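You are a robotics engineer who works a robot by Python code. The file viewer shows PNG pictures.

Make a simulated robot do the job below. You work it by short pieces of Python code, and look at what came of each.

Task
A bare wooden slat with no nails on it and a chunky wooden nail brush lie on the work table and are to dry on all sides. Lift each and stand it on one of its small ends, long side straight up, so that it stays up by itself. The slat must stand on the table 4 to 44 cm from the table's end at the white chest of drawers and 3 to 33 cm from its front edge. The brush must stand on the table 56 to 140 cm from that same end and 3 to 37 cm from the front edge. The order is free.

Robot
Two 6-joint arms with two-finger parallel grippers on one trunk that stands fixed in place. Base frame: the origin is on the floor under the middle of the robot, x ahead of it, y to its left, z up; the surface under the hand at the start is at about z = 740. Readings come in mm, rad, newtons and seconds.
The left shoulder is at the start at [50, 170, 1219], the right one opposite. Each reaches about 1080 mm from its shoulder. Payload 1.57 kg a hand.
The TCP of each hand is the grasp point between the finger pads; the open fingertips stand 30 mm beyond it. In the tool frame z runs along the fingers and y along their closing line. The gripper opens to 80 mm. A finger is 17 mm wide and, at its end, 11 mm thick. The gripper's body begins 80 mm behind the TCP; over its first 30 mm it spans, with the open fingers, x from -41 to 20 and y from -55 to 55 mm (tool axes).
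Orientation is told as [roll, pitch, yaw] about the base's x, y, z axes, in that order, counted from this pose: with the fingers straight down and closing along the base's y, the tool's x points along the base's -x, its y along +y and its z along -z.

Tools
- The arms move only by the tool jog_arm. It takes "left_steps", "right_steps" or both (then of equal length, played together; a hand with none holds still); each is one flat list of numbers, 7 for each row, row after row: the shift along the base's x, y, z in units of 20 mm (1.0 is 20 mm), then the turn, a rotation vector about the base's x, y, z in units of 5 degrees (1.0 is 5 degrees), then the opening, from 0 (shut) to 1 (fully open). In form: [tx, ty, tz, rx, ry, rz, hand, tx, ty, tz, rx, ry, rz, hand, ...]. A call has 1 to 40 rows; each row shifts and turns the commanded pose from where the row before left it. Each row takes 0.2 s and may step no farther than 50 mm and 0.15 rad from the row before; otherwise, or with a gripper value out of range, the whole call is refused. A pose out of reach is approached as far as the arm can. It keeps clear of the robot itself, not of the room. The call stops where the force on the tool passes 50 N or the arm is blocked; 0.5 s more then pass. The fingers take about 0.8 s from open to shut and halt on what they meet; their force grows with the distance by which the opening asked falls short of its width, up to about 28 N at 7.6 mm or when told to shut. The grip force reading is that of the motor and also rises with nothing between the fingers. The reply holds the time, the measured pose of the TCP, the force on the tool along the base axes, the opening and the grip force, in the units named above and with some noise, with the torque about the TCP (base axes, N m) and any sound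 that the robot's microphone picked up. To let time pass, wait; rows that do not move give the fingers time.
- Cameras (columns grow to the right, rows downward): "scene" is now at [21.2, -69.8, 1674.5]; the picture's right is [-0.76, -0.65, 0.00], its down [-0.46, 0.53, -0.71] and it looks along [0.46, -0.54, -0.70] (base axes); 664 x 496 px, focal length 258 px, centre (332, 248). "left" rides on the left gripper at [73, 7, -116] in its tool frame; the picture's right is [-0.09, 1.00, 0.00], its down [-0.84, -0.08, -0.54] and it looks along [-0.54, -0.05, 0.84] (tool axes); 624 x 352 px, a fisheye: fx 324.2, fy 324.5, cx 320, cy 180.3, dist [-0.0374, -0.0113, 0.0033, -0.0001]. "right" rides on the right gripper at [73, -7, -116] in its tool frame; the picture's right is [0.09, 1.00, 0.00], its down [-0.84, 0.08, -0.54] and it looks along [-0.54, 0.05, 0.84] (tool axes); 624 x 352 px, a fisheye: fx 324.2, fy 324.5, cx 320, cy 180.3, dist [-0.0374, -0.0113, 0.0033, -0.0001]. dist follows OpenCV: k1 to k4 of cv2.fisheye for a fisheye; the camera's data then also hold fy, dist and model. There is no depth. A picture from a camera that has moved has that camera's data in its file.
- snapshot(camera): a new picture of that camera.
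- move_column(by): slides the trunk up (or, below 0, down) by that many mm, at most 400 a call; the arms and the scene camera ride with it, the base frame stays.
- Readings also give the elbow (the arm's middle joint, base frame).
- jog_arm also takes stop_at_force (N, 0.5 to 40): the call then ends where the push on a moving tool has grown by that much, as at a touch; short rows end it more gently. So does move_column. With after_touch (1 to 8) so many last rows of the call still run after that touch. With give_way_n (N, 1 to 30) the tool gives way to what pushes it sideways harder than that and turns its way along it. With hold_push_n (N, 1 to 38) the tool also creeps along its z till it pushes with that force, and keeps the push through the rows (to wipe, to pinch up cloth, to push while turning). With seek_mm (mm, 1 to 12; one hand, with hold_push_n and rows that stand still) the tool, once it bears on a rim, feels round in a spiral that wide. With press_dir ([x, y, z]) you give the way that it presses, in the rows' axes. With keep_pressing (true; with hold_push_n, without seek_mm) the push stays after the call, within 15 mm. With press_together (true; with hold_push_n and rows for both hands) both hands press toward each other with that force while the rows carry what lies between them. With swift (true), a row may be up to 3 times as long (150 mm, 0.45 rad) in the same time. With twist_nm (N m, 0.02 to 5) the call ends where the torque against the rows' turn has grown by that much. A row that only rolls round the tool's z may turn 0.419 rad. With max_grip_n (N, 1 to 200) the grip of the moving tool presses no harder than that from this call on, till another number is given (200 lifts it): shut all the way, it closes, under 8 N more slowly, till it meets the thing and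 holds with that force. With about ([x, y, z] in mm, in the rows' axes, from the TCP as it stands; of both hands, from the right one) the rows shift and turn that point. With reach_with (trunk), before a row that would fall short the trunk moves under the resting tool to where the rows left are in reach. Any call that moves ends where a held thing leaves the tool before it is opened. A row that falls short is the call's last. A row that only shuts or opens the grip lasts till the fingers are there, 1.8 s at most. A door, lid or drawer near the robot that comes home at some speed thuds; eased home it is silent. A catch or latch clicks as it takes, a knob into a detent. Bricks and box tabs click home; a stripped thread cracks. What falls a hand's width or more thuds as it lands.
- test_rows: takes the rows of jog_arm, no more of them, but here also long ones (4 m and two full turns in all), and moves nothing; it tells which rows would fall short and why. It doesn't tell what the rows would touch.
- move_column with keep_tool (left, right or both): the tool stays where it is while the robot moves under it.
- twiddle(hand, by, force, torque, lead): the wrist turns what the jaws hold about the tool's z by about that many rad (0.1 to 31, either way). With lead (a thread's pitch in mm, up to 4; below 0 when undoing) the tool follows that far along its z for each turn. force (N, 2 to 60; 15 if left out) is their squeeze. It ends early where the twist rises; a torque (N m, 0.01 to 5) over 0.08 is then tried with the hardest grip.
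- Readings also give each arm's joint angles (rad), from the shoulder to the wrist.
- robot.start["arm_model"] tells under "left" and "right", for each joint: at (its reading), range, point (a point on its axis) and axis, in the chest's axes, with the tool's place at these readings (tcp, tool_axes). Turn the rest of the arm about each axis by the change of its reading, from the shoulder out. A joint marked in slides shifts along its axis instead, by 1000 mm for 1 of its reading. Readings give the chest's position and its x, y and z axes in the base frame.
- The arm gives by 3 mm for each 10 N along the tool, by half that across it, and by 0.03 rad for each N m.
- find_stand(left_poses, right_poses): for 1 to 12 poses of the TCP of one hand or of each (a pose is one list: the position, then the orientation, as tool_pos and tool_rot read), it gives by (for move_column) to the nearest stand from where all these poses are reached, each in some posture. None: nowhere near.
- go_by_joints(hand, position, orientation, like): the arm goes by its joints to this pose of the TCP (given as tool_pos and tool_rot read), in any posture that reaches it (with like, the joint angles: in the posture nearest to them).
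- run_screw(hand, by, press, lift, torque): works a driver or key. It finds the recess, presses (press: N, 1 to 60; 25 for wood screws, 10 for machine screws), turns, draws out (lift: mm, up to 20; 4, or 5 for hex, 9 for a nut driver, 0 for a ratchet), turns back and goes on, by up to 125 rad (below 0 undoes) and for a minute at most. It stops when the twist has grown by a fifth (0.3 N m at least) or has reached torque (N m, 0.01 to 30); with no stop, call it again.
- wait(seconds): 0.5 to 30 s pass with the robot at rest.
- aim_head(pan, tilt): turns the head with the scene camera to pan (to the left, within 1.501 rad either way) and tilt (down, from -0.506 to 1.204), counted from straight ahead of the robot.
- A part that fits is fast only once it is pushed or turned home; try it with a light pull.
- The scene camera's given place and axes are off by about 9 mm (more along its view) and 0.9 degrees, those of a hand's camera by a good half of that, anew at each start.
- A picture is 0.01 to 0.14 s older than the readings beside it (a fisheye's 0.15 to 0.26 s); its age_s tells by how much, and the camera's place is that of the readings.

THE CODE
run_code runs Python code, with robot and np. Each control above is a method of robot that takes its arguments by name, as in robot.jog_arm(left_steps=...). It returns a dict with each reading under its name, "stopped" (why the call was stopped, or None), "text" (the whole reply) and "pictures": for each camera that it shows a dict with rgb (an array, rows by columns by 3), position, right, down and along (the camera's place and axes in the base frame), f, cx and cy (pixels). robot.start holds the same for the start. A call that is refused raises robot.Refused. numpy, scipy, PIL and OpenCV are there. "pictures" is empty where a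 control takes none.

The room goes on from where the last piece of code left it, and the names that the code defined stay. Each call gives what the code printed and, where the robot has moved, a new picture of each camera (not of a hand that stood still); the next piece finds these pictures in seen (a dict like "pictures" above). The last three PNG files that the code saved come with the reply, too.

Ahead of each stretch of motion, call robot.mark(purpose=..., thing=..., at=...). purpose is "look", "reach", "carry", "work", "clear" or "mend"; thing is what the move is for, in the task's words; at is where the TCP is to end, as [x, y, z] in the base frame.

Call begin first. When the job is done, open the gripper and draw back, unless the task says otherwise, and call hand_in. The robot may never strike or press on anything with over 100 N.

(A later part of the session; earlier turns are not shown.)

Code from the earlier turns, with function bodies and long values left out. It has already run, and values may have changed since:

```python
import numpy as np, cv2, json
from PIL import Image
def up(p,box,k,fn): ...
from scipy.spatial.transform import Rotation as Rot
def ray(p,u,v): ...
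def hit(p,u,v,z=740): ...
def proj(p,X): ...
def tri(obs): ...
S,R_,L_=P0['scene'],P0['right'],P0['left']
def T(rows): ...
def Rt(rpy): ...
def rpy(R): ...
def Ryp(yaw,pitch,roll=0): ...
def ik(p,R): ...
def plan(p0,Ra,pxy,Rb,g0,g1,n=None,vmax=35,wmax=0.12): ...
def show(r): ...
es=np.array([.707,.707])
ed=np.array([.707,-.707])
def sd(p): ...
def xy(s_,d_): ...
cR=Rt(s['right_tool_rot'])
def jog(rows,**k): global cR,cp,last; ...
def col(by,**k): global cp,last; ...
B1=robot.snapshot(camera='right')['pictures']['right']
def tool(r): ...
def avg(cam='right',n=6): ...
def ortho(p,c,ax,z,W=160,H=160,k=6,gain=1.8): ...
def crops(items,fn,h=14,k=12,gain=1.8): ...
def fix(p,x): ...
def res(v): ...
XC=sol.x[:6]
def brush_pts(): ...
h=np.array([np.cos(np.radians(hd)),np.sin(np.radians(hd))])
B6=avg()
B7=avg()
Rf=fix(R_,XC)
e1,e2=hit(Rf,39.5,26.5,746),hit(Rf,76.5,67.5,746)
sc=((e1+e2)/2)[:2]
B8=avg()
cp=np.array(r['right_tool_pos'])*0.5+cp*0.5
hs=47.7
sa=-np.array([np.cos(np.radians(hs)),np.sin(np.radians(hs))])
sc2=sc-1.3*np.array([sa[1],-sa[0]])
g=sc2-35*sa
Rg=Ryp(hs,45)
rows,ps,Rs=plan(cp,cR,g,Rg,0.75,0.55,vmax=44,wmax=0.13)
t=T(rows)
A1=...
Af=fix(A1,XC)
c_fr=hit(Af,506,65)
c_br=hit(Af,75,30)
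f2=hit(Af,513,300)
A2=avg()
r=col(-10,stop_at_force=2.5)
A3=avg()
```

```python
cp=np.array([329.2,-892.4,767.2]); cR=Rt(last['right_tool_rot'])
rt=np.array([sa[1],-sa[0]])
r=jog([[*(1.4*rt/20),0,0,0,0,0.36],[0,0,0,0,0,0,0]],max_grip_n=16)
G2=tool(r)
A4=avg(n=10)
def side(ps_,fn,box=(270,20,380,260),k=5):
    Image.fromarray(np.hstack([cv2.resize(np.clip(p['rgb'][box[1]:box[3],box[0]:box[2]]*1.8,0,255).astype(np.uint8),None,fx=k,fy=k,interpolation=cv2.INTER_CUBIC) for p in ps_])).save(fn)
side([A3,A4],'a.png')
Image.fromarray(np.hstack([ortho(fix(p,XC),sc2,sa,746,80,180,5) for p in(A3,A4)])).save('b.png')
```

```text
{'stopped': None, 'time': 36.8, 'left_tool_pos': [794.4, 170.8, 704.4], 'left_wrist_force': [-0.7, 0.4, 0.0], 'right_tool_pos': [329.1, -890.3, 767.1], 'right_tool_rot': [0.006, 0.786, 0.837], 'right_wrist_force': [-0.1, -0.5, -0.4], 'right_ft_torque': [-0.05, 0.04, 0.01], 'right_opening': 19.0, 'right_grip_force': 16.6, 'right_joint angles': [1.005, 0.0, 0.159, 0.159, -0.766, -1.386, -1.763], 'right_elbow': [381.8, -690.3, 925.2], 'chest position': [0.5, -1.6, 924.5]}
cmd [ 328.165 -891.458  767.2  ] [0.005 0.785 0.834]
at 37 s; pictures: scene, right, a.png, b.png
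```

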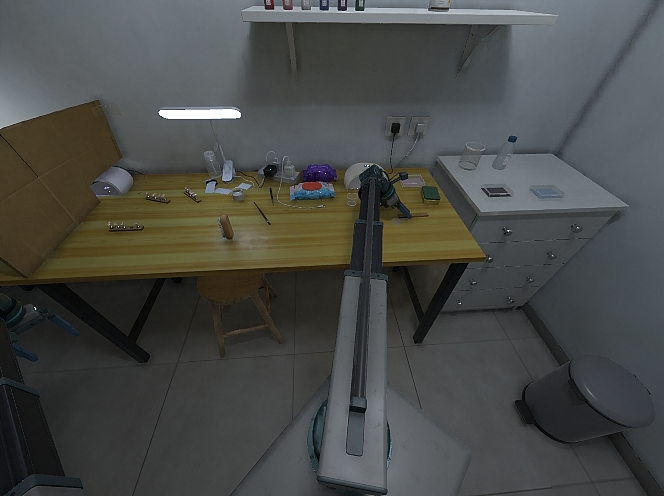

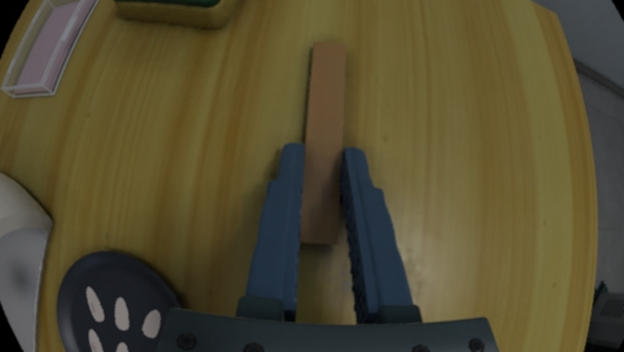

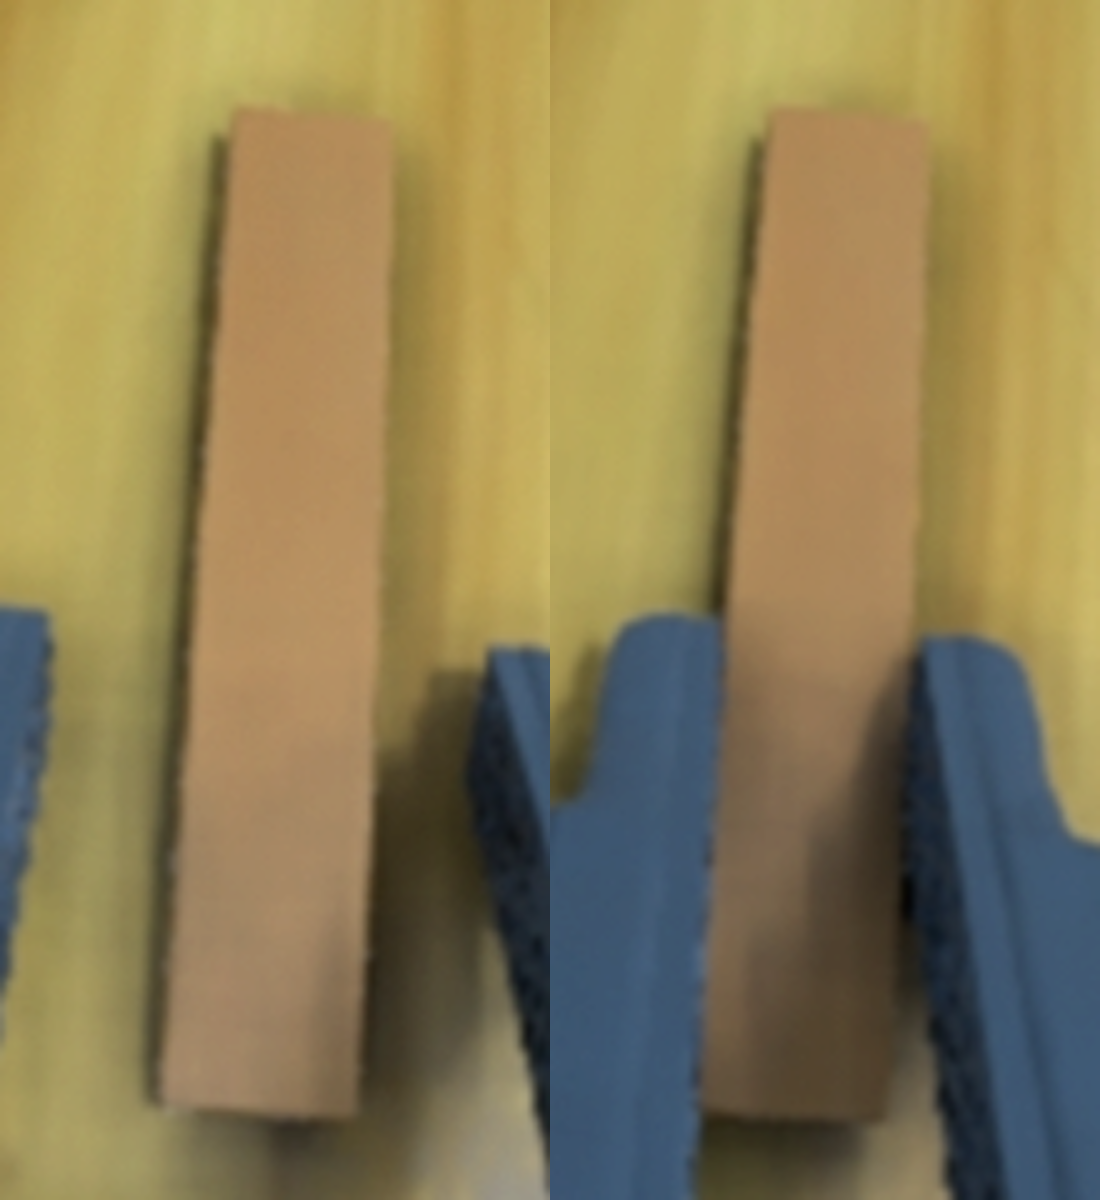

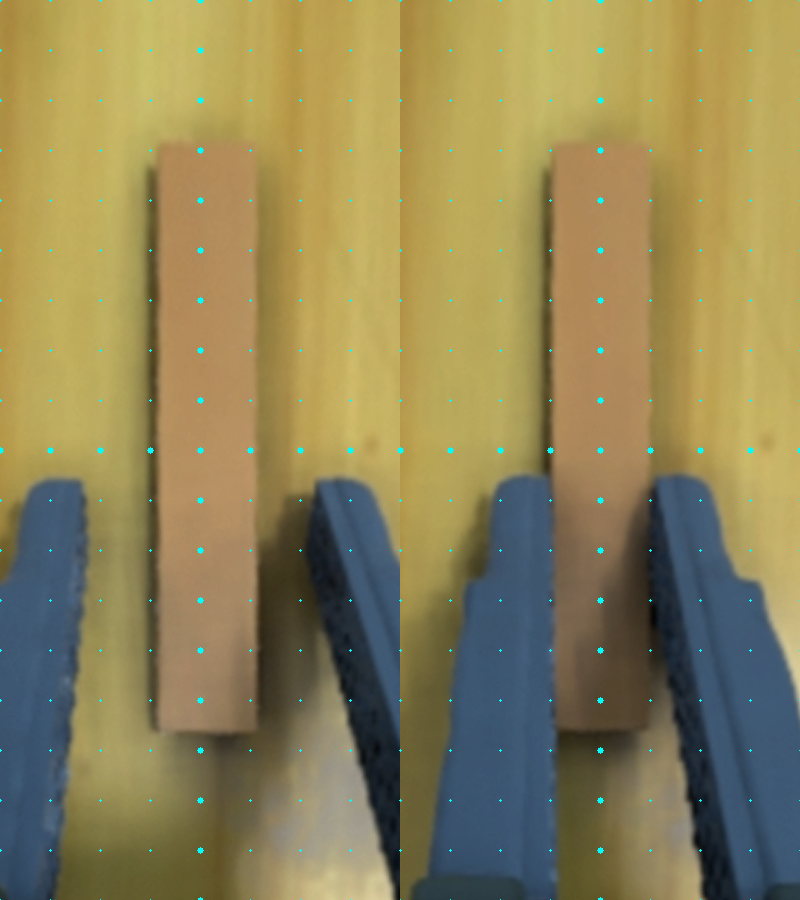

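```python
sa3=np.r_[sa,0]; Z=np.array([0,0,1.])
M=np.c_[Z,sa3,np.cross(Z,sa3)]@np.c_[-sa3,Z,np.cross(-sa3,Z)].T
Rgr=Rt([0.0055,0.7855,0.8355]); Rp=M@Rgr; print(rpy(Rp))
ST=(np.array([[*(sc2+a*sa+b*rt),z] for a in(-56.5,62) for b in(-10,10) for z in(740,746)])-np.array([328.7,-890.9,767.1]))@Rgr
pl=xy(240,145)+24*sa
cR=Rgr.copy(); cp=np.array([328.7,-890.9,767.2])
rows,ps,Rs=plan(cp,cR,pl,Rp,0,0,wmax=0.12)
print(len(rows),'lowest',min((p+ST@R.T)[:,2].min() for p,R in zip(ps,Rs))+160,(ps[-1]+ST@Rs[-1].T)[:,2].min()+160,ik(ps[-1],Rs[-1]))
t=T(rows); assert 'every row' in t['text']
robot.mark(purpose='carry',thing='bare wooden slat',at=[float(pl[0]),float(pl[1]),836.])
r=col(160)
A5=avg(n=10)
side([A4,A5],'a.png')
assert r['stopped'] is None and r['right_opening']>15
r=jog(rows)
A6=avg(n=10)
side([A4,A5,A6],'a.png')
```

```text
[ 0.001 -0.785  0.835]
18 lowest 772.080679727119 831.1611571769495 [  80.594  776.575   38.014 -116.155 -119.345  922.745]
every row is in reach
{'stopped': None, 'time': 39.1, 'left_tool_pos': [794.4, 169.9, 862.5], 'left_wrist_force': [-1.0, 0.0, 1.0], 'right_tool_pos': [330.7, -890.0, 927.9], 'right_tool_rot': [0.009, 0.785, 0.837], 'right_wrist_force': [0.3, 0.6, -0.1], 'right_ft_torque': [0.01, 0.03, 0.02], 'right_opening': 19.0, 'right_grip_force': 16.3, 'right_joint angles': [1.007, 0.0, 0.159, 0.159, -0.766, -1.386, -1.765], 'right_elbow': [379.2, -692.2, 1085.5], 'chest position': [0.6, -1.4, 1084.0]}
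cmd [ 328.7 -890.9  927.2] [0.005 0.785 0.836]
{'stopped': None, 'time': 43.2, 'left_tool_pos': [794.2, 169.9, 863.9], 'left_wrist_force': [-0.4, -0.5, -0.9], 'right_tool_pos': [282.6, -819.8, 926.7], 'right_tool_rot': [-0.003, -0.779, 0.83], 'right_wrist_force': [-0.2, 0.0, -0.7], 'right_ft_torque': [-0.02, -0.01, -0.04], 'right_opening': 19.0, 'right_grip_force': 16.6, 'right_joint angles': [1.407, 0.0, 0.187, 0.187, 0.663, -2.014, -2.079], 'right_elbow': [159.9, -836.8, 1087.8], 'chest position': [0.2, -1.6, 1084.4]}
cmd [ 281.043 -820.586  927.165] [ 0.001 -0.785  0.835]
at 43 s; pictures: scene, right, left, a.png
```

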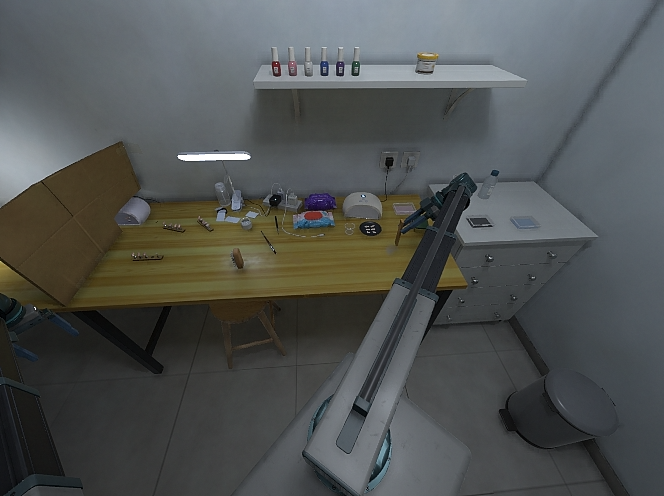

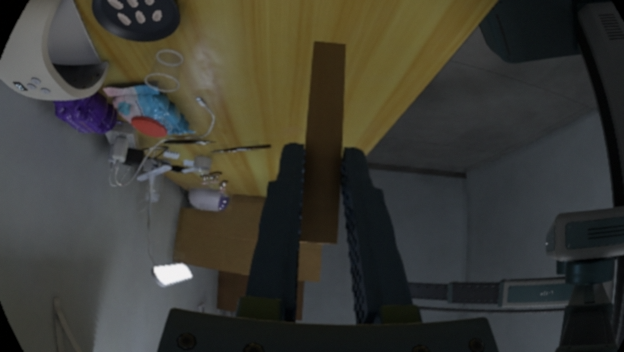

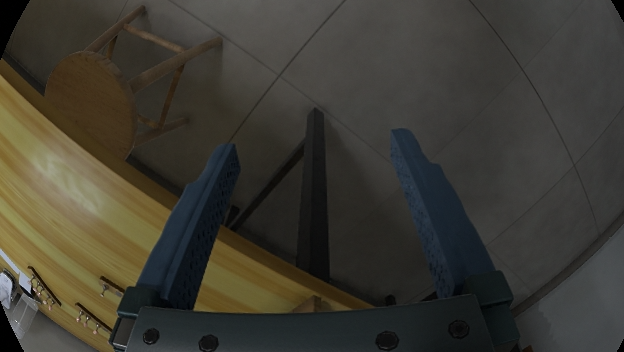

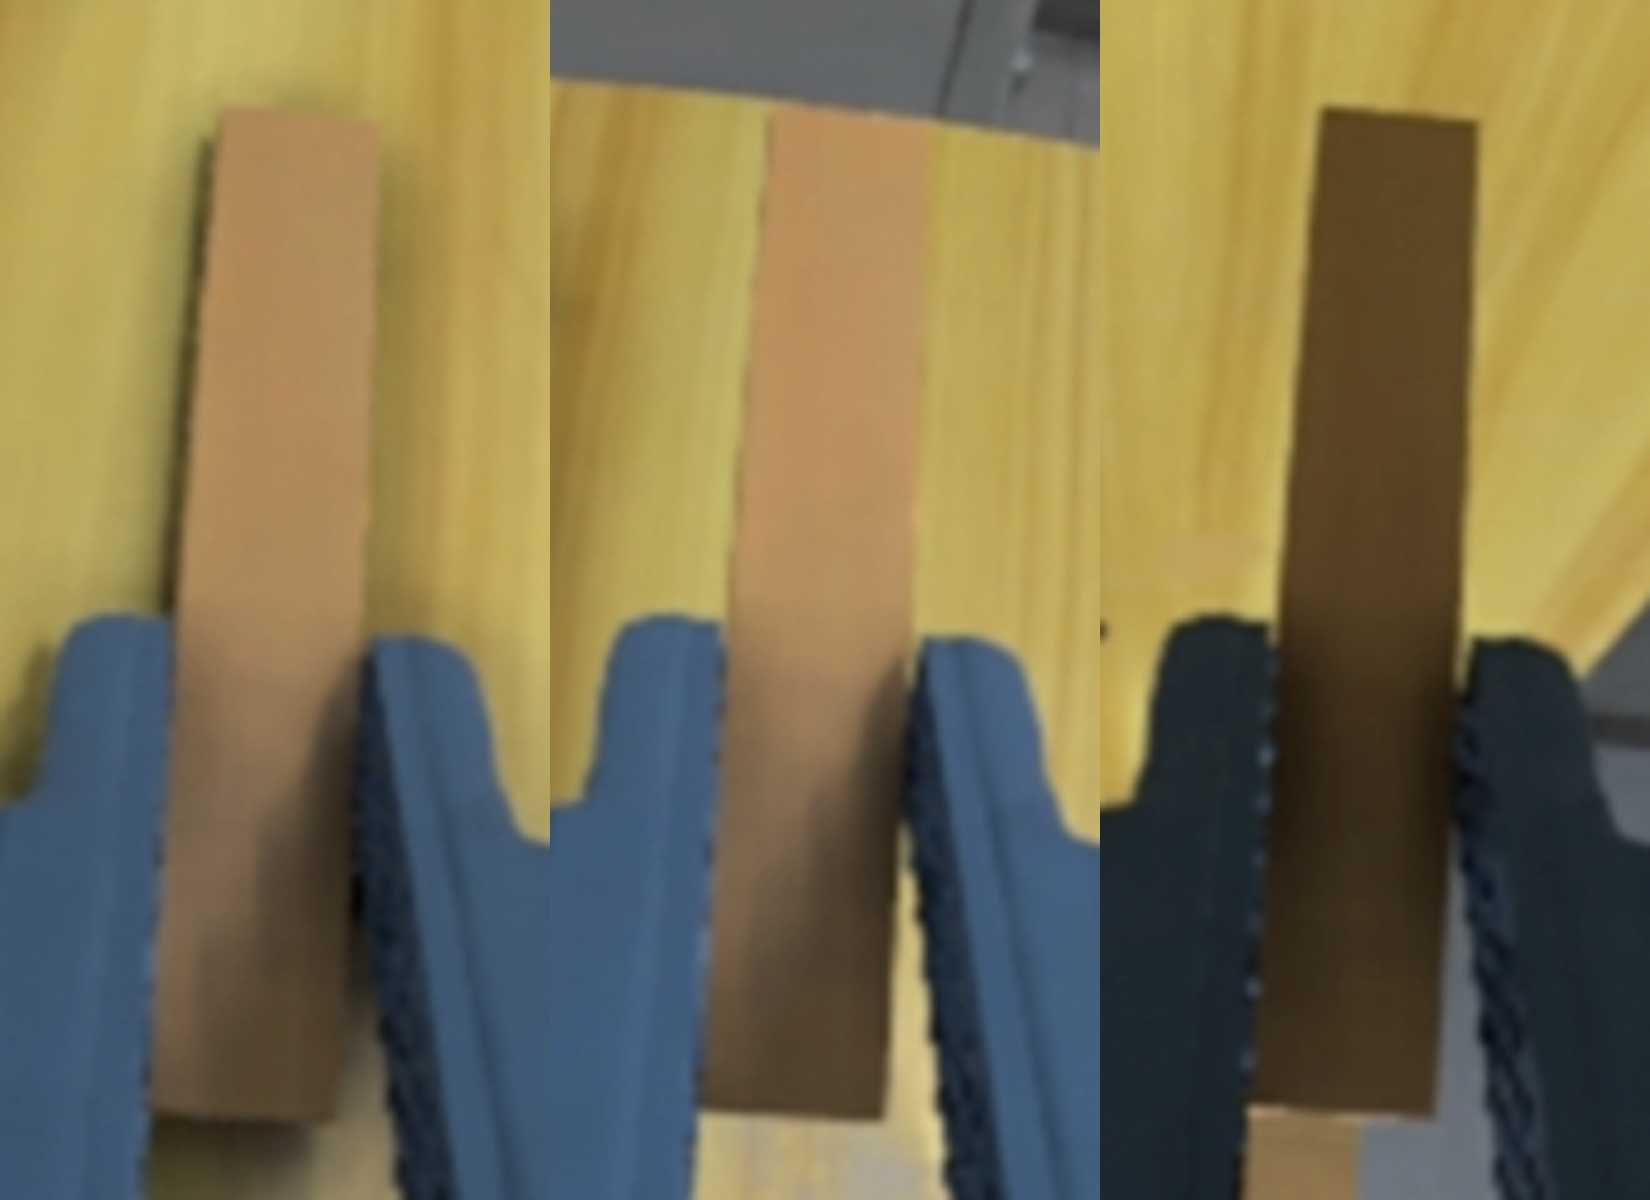

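```python
def edge(p,u0,u1,v0,v1,f):
    im=p['rgb'].astype(float)[v0:v1,u0:u1]; prof=f(im).mean(1)
    a,b=prof[:3].mean(),prof[-3:].mean(); q=(prof-a)/(b-a)
    i=np.argmax(q>0.5); return v0+i-1+(0.5-q[i-1])/(q[i]-q[i-1]), round(a,1),round(b,1)
for n,p in dict(A3=A3,A4=A4,A5=A5,A6=A6).items():
    print(n,edge(p,320,340,36,50,lambda i:i[...,1]),edge(p,320,340,36,50,lambda i:i[...,0]-i[...,1]),edge(p,325,334,237,249,lambda i:i[...,0]-i[...,1]))
Rn=Rt(last['right_tool_rot'])
up_t=Rgr.T@(-sa3)
print('slat axis',Rn@up_t, 'by camera data', np.c_[A6['right'],A6['down'],A6['along']]@np.c_[A4['right'],A4['down'],A4['along']].T@(-sa3))
print(last['text'])
Rp2=Rot.from_euler('z',-7,degrees=True).as_matrix()@Rp
rows,ps,Rs=plan(cp,cR,pl+15*es,Rp2,0,0,n=3); print(ik(ps[-1],Rs[-1])); t=T(rows)
```

```text
A3 (np.float64(40.976190476190474), np.float64(92.3), np.float64(77.0)) (np.float64(41.646766169154226), np.float64(9.2), np.float64(21.9)) (np.float64(242.82051282051282), np.float64(13.5), np.float64(3.1))
A4 (np.float64(40.57232704402516), np.float64(89.4), np.float64(76.5)) (np.float64(41.997126436781606), np.float64(9.5), np.float64(21.6)) (np.float64(243.625), np.float64(8.2), np.float64(3.5))
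A5 (np.float64(41.56666666666666), np.float64(56.8), np.float64(79.8)) (np.float64(41.51219512195122), np.float64(-1.7), np.float64(22.9)) (np.float64(243.95833333333334), np.float64(7.9), np.float64(6.8))
A6 (np.float64(42.03250773993808), np.float64(88.7), np.float64(39.2)) (np.float64(41.88095238095238), np.float64(14.6), np.float64(12.6)) (np.float64(244.1236559139785), np.float64(7.9), np.float64(-4.0))
slat axis [0.002 0.007 1.   ] by camera data [0.001 0.009 1.   ]
time: 43.2
left_tool_pos: [794.2, 169.9, 863.9]
left_tool_rot: [0.002, 0.001, -0.001]
left_wrist_force: [-0.4, -0.5, -0.9]
left_ft_torque: [-0.04, -0.03, 0.01]
left_opening: 79.8
left_grip_force: 0.0
left_joint angles: [0.002, 0.0, 0.159, 0.183, 0.0, -1.573, 0.0]
left_elbow: [697.0, 169.9, 1085.2]
right_tool_pos: [282.6, -819.8, 926.7]
right_tool_rot: [-0.003, -0.779, 0.83]
right_wrist_force: [-0.2, 0.0, -0.7]
right_ft_torque: [-0.02, -0.01, -0.04]
right_opening: 19.0
right_grip_force: 16.6
right_joint angles: [1.407, 0.0, 0.187, 0.187, 0.663, -2.014, -2.079]
right_elbow: [159.9, -836.8, 1087.8]
right joints allow a turn about the tool's z of: [0.0, 0.0]
trunk travel left (down, up): [-590.0, 380.0]
chest position: [0.2, -1.6, 1084.4]
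chest axes: [[1.0, 0.0, -0.001], [0.0, 1.0, 0.0012], [0.001, -0.0012, 1.0]]
head pan, tilt: [-0.86, 0.775]
[  80.497  752.303   40.455 -111.662 -113.333 1082.745]
every row is in reach
at 43 s; pictures: scene
```

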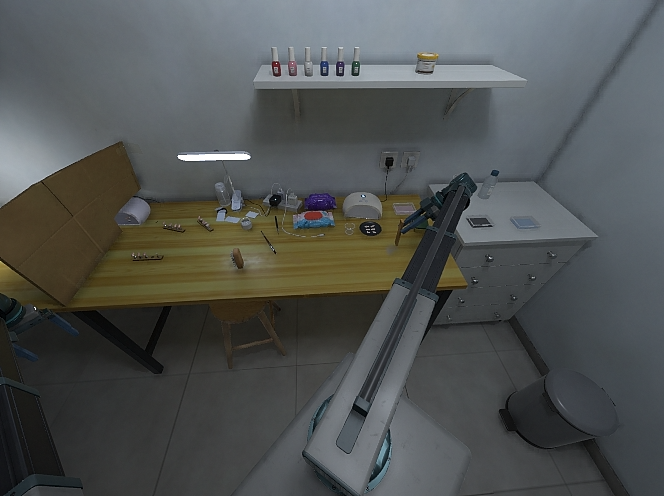

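```python
robot.mark(purpose='carry',thing='bare wooden slat',at=[float(ps[-1][0]),float(ps[-1][1]),836.])
r=jog(rows)
print('slat axis',Rt(r['right_tool_rot'])@up_t)
r=col(-84)
print('slat axis',Rt(r['right_tool_rot'])@up_t)
A7=avg(n=8)
print(np.c_[A7['right'],A7['down'],A7['along']]@np.c_[A4['right'],A4['down'],A4['along']].T@(-sa3), edge(A7,320,340,36,50,lambda i:i[...,1]))
side([A6,A7],'a.png')
```

```text
{'stopped': None, 'time': 44.3, 'left_tool_pos': [794.2, 170.0, 864.0], 'left_wrist_force': [0.7, -0.5, -0.2], 'right_tool_pos': [292.1, -810.8, 928.1], 'right_tool_rot': [0.005, -0.787, 0.706], 'right_wrist_force': [0.2, 0.0, 0.0], 'right_ft_torque': [0.0, -0.01, 0.01], 'right_opening': 19.0, 'right_grip_force': 16.3, 'right_joint angles': [1.405, 0.0, 0.176, 0.176, 0.707, -1.948, -1.974], 'right_elbow': [154.9, -812.3, 1084.8], 'chest position': [0.1, -1.5, 1084.4]}
cmd [ 291.648 -809.981  927.165] [ 0.001 -0.785  0.713]
slat axis [ 0.    -0.003  1.   ]
{'stopped': None, 'time': 45.8, 'left_tool_pos': [794.0, 167.8, 780.5], 'left_wrist_force': [0.2, 0.3, 0.4], 'right_tool_pos': [292.5, -809.4, 844.3], 'right_tool_rot': [0.006, -0.785, 0.706], 'right_wrist_force': [-0.1, 0.6, 0.6], 'right_ft_torque': [0.02, 0.01, -0.01], 'right_opening': 19.0, 'right_grip_force': 16.8, 'right_joint angles': [1.405, 0.0, 0.176, 0.176, 0.707, -1.948, -1.974], 'right_elbow': [157.5, -812.1, 999.5], 'chest position': [-0.2, -0.5, 1000.5]}
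cmd [ 291.648 -809.981  843.165] [ 0.001 -0.785  0.713]
slat axis [ 0.002 -0.002  1.   ]
[ 0.003 -0.001  1.   ] (np.float64(42.09047619047619), np.float64(34.5), np.float64(29.0))
at 46 s; pictures: scene, right, left, a.png
```

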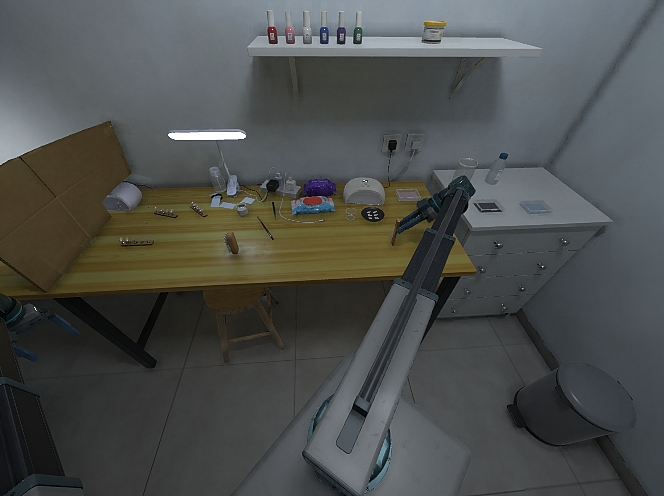

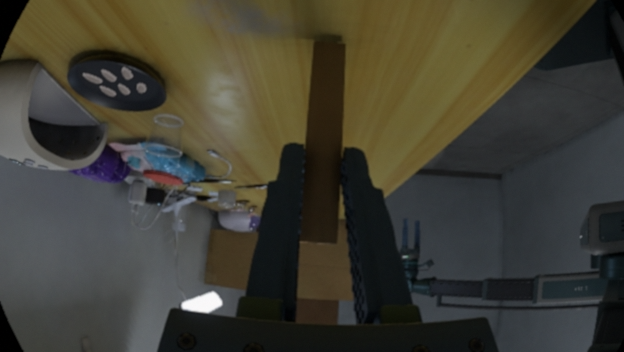

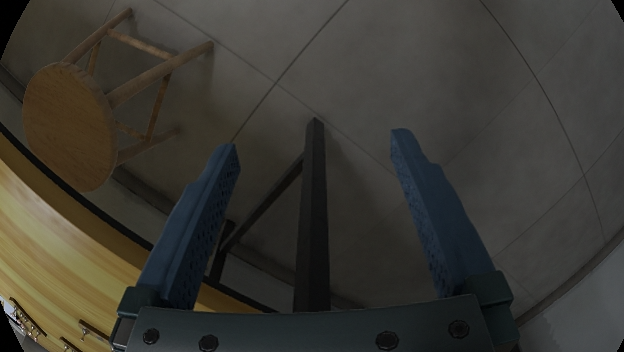

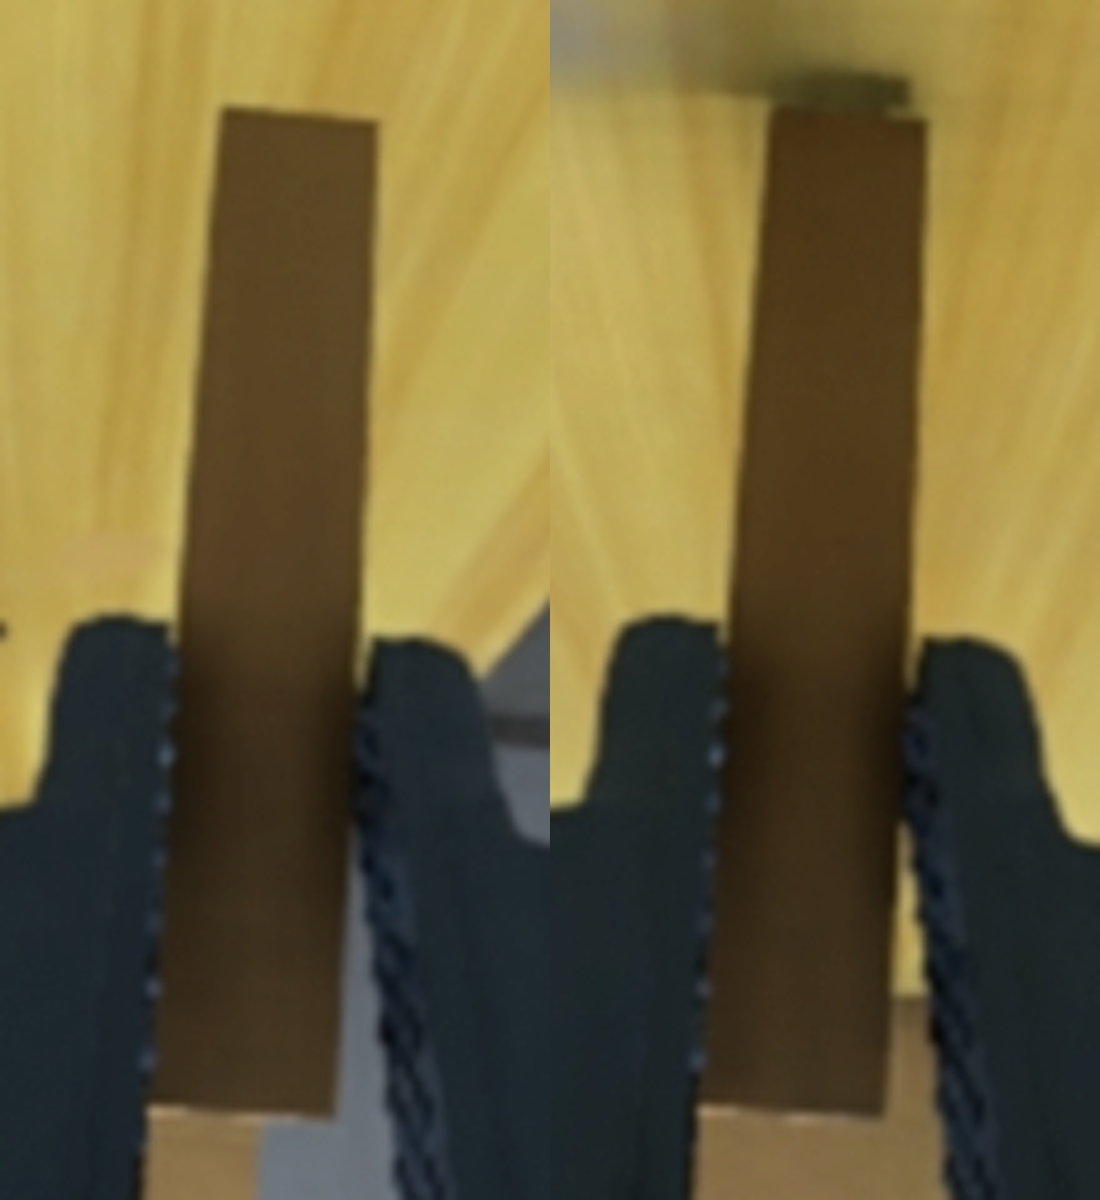

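```python
r=col(-9,stop_at_force=2.0)
print('slat axis',Rt(r['right_tool_rot'])@up_t)
r=robot.wait(seconds=0.6); show(r)
A8=avg(n=8)
print(edge(A8,320,340,36,50,lambda i:i[...,0]-i[...,1]),edge(A7,320,340,36,50,lambda i:i[...,0]-i[...,1]))
side([A6,A7,A8],'a.png')
side([A6,A8],'b.png',box=(300,25,360,65),k=14)
```

```text
{'stopped': 'the force on the tool changed by as much as was asked; the commanded pose is now the measured one', 'time': 47.1, 'left_tool_pos': [794.1, 169.0, 773.7], 'left_wrist_force': [1.4, -0.3, -0.7], 'right_tool_pos': [292.6, -811.2, 837.2], 'right_tool_rot': [0.005, -0.784, 0.709], 'right_wrist_force': [0.3, -0.1, 0.1], 'right_ft_torque': [-0.01, 0.03, 0.0], 'right_opening': 19.0, 'right_grip_force': 16.1, 'right_joint angles': [1.405, 0.0, 0.176, 0.176, 0.705, -1.946, -1.974], 'right_elbow': [158.9, -812.2, 991.7], 'chest position': [-0.3, 0.2, 994.7]}
cmd [ 291.648 -809.981  834.165] [ 0.001 -0.785  0.713]
slat axis [ 0.003 -0.001  1.   ]
{'stopped': None, 'time': 47.7, 'left_tool_pos': [794.1, 169.1, 773.7], 'left_wrist_force': [0.4, 1.0, -0.4], 'right_tool_pos': [292.5, -811.2, 837.2], 'right_tool_rot': [0.005, -0.784, 0.709], 'right_wrist_force': [-0.2, 0.1, -0.4], 'right_mean force': [0.02, 0.13, -0.06], 'right_ft_torque': [-0.02, 0.03, -0.04], 'right_opening': 19.0, 'right_grip_force': 16.4, 'right_joint angles': [1.405, 0.0, 0.176, 0.176, 0.705, -1.946, -1.974], 'right_elbow': [158.9, -812.2, 991.7], 'chest position': [-0.3, 0.2, 994.7]}
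(np.float64(43.9375), np.float64(7.7), np.float64(10.0)) (np.float64(42.17142857142857), np.float64(4.8), np.float64(11.3))
at 48 s; pictures: scene, right, left, a.png, b.png
```

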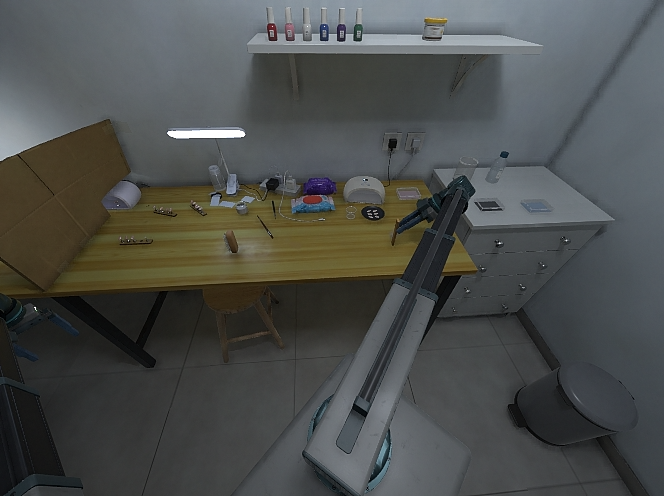

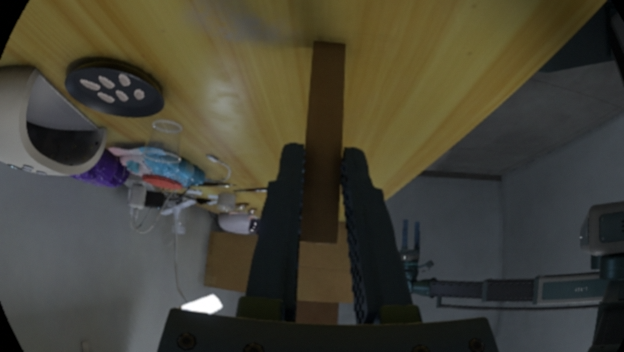

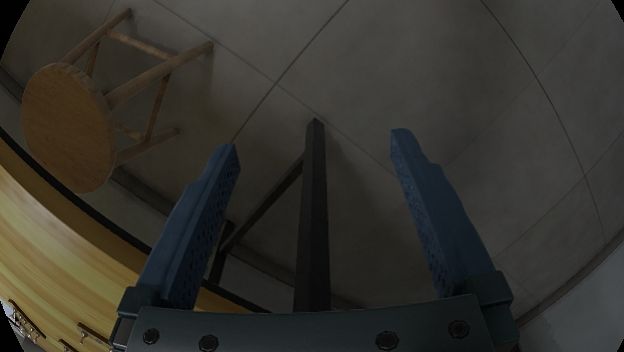

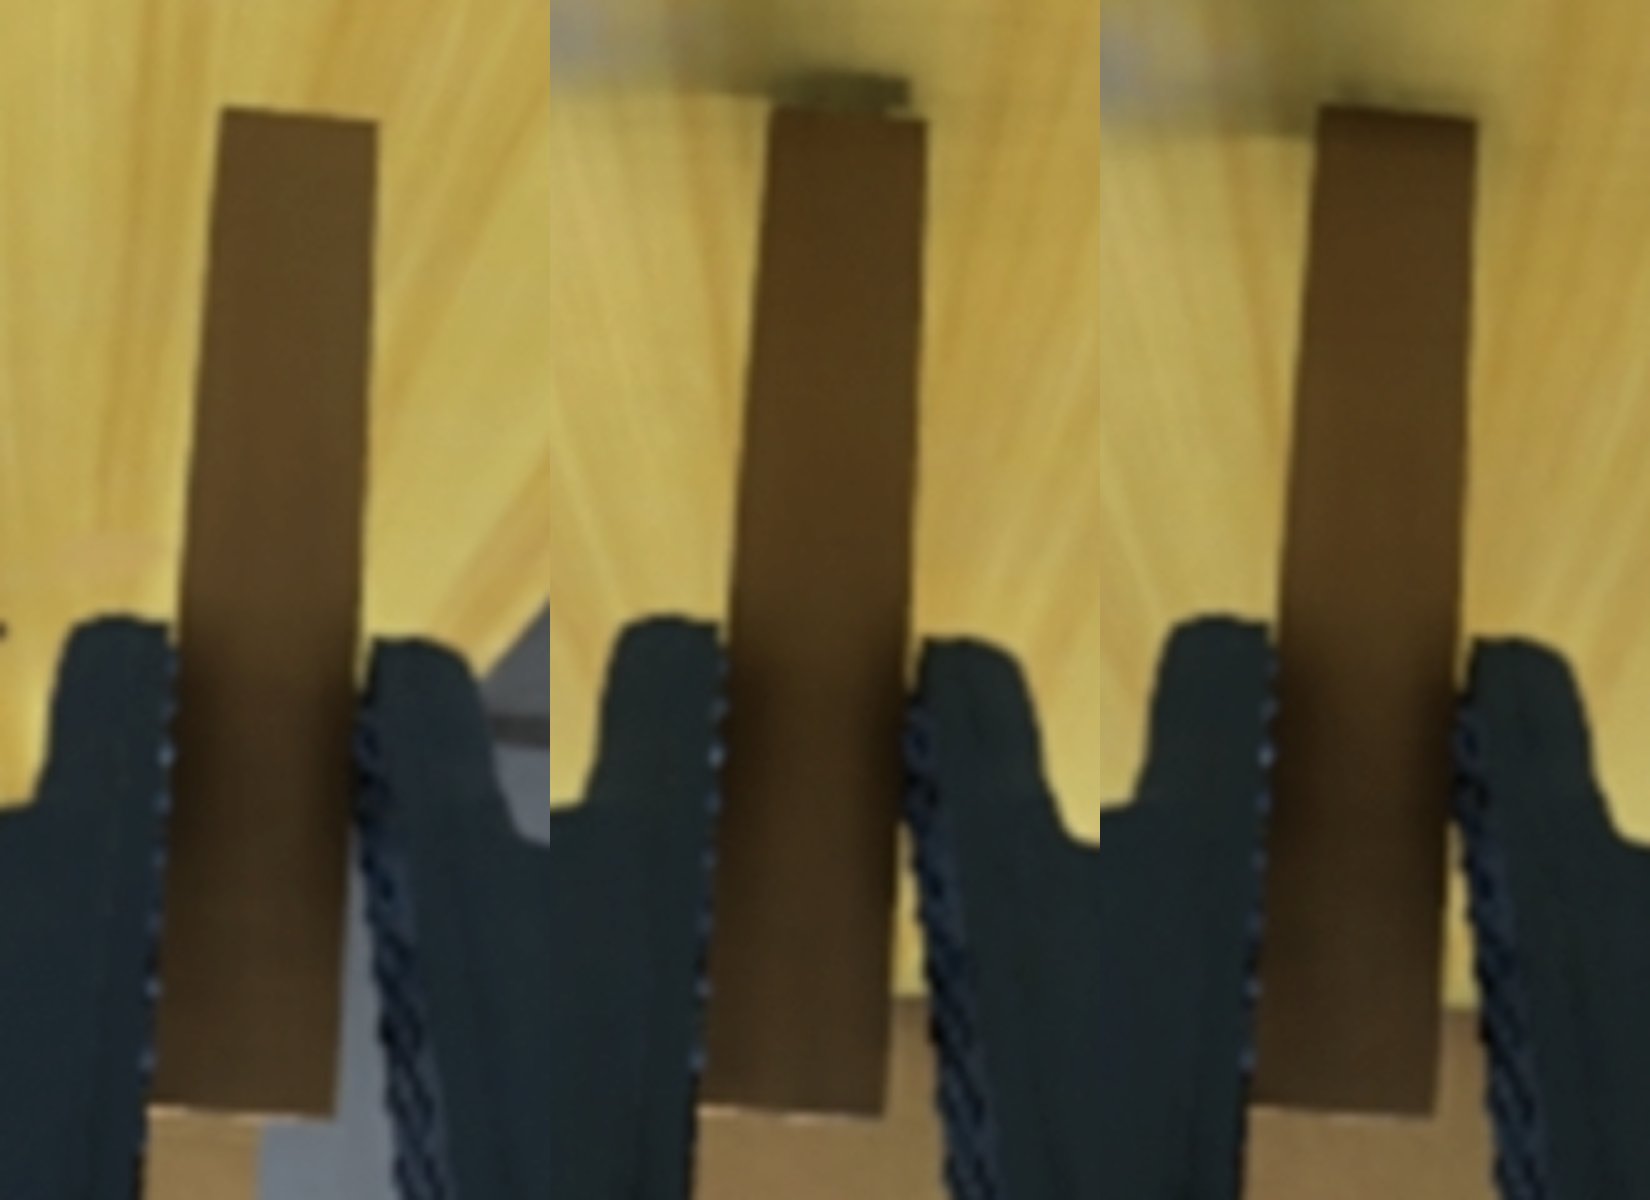

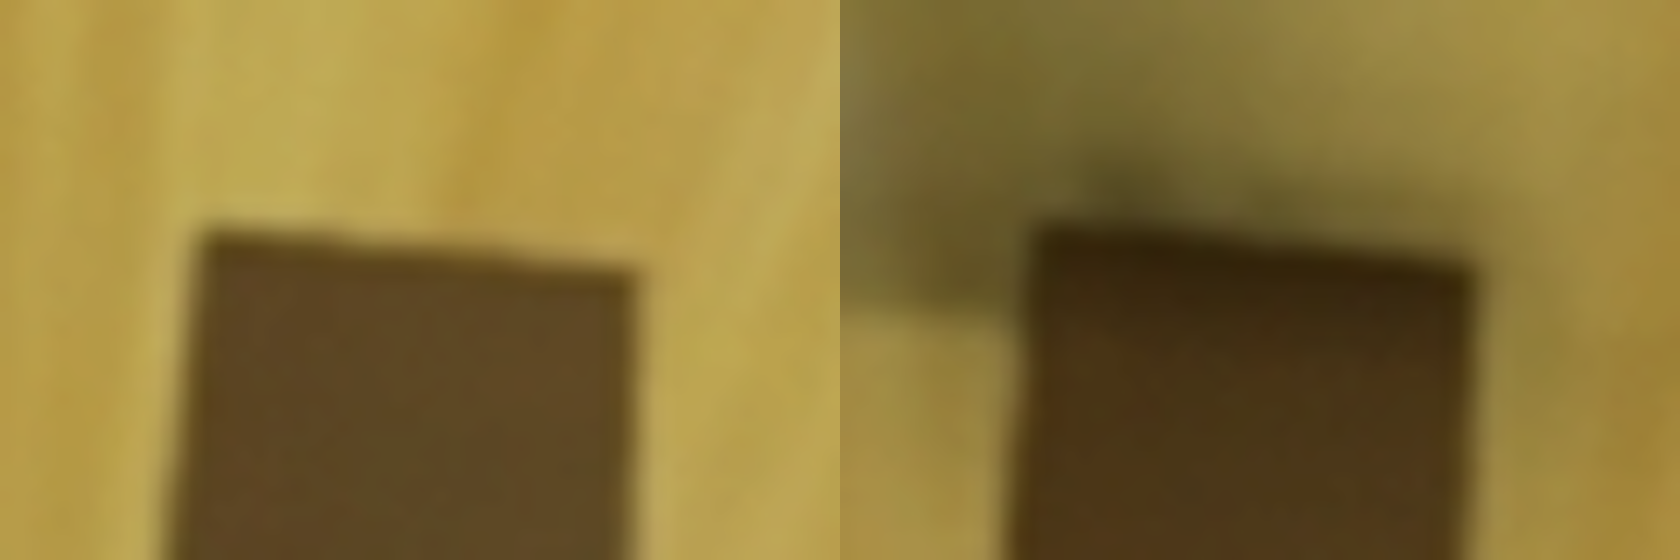

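```python
cp=np.array(r['right_tool_pos']); cR=Rt(r['right_tool_rot'])
robot.mark(purpose='clear',thing='bare wooden slat',at=[float(x) for x in cp])
r=jog([[0,0,0,0,0,0,g_] for g_ in(0.28,0.28,0.33,0.42,0.58,0.8,1,1)])
A9=avg(n=8)
side([A8,A9],'a.png')
```

```text
{'stopped': None, 'time': 50.2, 'left_tool_pos': [794.1, 169.2, 773.7], 'left_wrist_force': [-0.1, 0.2, -0.2], 'right_tool_pos': [292.3, -810.7, 837.4], 'right_tool_rot': [0.006, -0.784, 0.705], 'right_wrist_force': [0.7, 0.4, -0.4], 'right_mean force': [0.05, 0.04, 0.03], 'right_ft_torque': [0.03, -0.02, 0.0], 'right_opening': 80.0, 'right_grip_force': 0.0, 'right_joint angles': [1.405, 0.0, 0.176, 0.176, 0.705, -1.948, -1.974], 'right_elbow': [158.9, -812.2, 991.7], 'chest position': [-0.2, 0.2, 994.7]}
cmd [ 292.5 -811.2  837.2] [ 0.005 -0.784  0.709]
at 50 s; pictures: scene, right, a.png
```

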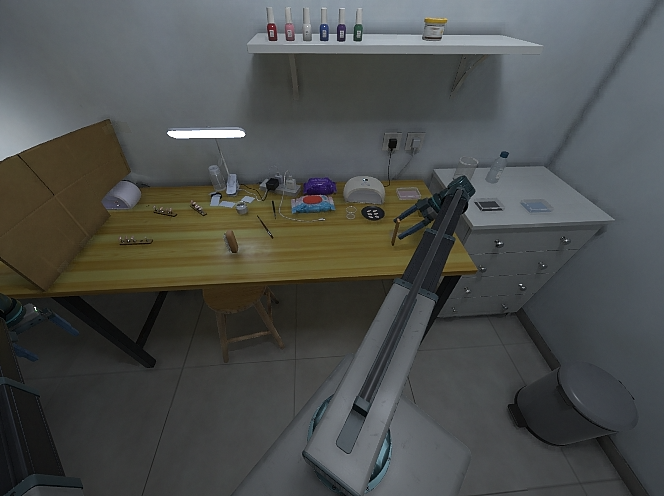

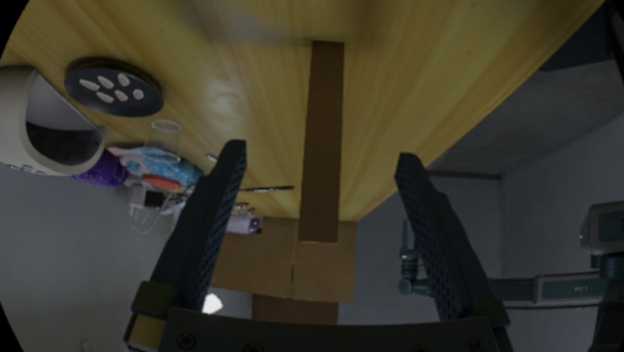

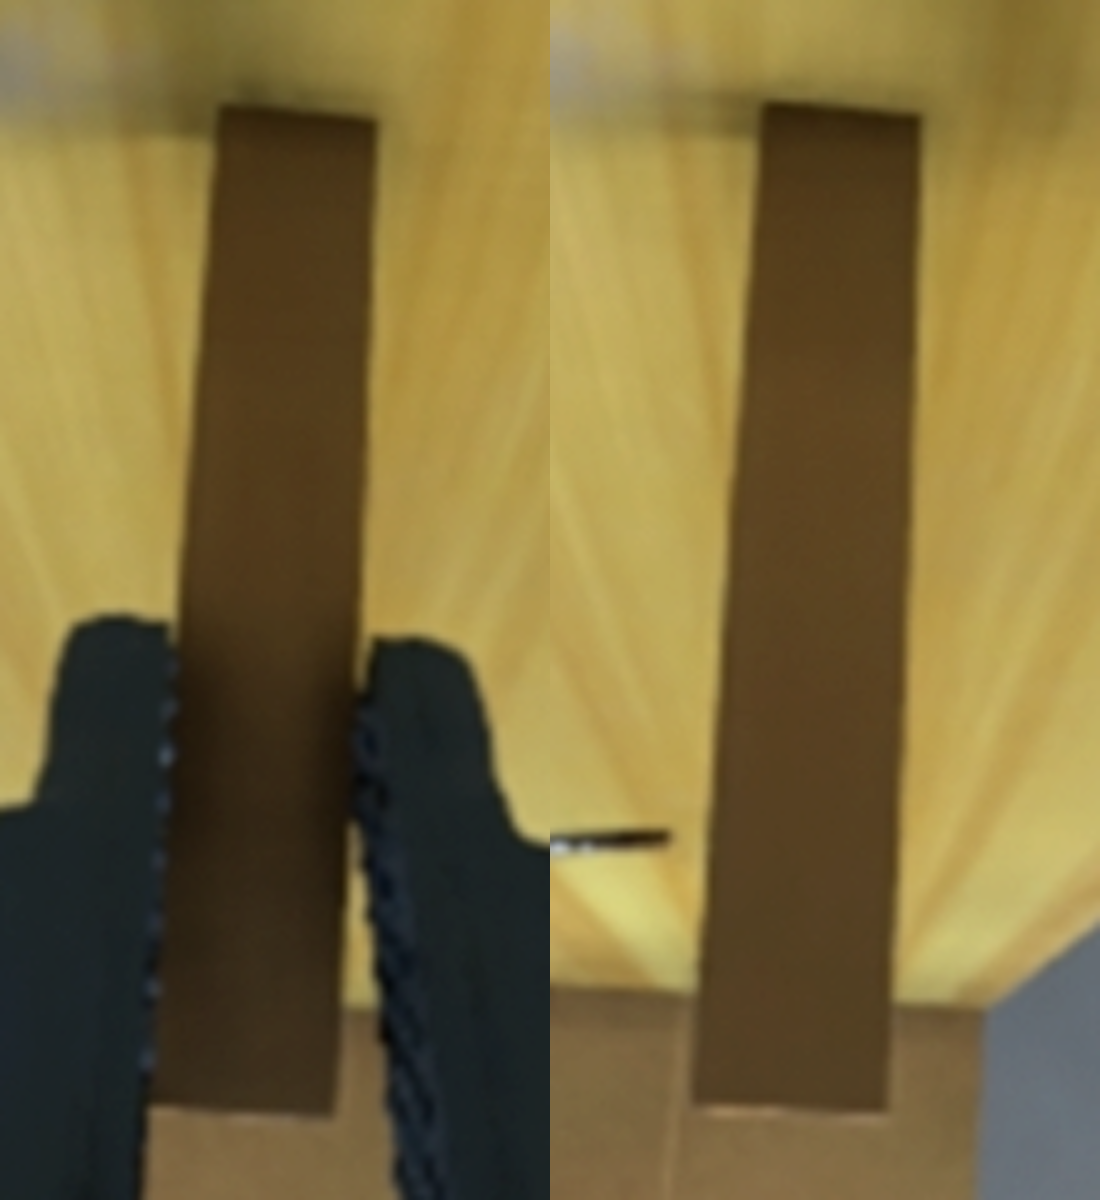

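```python
robot.mark(purpose='clear',thing='bare wooden slat',at=[float(cp[0]),float(cp[1]),float(cp[2]+200)])
r=col(200)
S9=avg('scene',6)
up(S9,(100,170,500,330),4,'a.png')
def tab(p): q=sd(p)-sd(c_fr); return q.round()
print('slat foot',tab(hit(fix(A9,XC),328,41.5)),'brush foot',tab(hit(fix(B7,XC),330,72.5)))
print(proj(S9,[*xy(255,145),740]),proj(S9,[*xy(255,145),858]),proj(S9,[*xy(860,150),740]),proj(S9,[*xy(860,150),832]))
Image.fromarray(np.vstack([ortho(p,xy(720,310),ed,740,1600,760,1,1.5) for p in(S,S9)])).save('b.png')
```

```text
{'stopped': None, 'time': 53.0, 'left_tool_pos': [796.0, 168.7, 972.4], 'left_wrist_force': [-0.8, -0.5, 0.2], 'right_tool_pos': [292.2, -810.0, 1035.7], 'right_tool_rot': [0.006, -0.784, 0.705], 'right_wrist_force': [0.1, -0.7, 0.3], 'right_ft_torque': [0.0, 0.0, 0.0], 'right_opening': 80.0, 'right_grip_force': 0.0, 'right_joint angles': [1.405, 0.0, 0.176, 0.176, 0.707, -1.95, -1.974], 'right_elbow': [157.6, -813.2, 1194.5], 'chest position': [1.5, -0.3, 1193.1]}
cmd [ 292.5 -811.2 1037.2] [ 0.005 -0.784  0.709]
slat foot [277. 149.] brush foot [881. 149.]
[387.967 277.724] [392.261 259.895] [252.059 285.004] [247.229 271.402]
at 53 s; pictures: scene, right, left, a.png, b.png
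```

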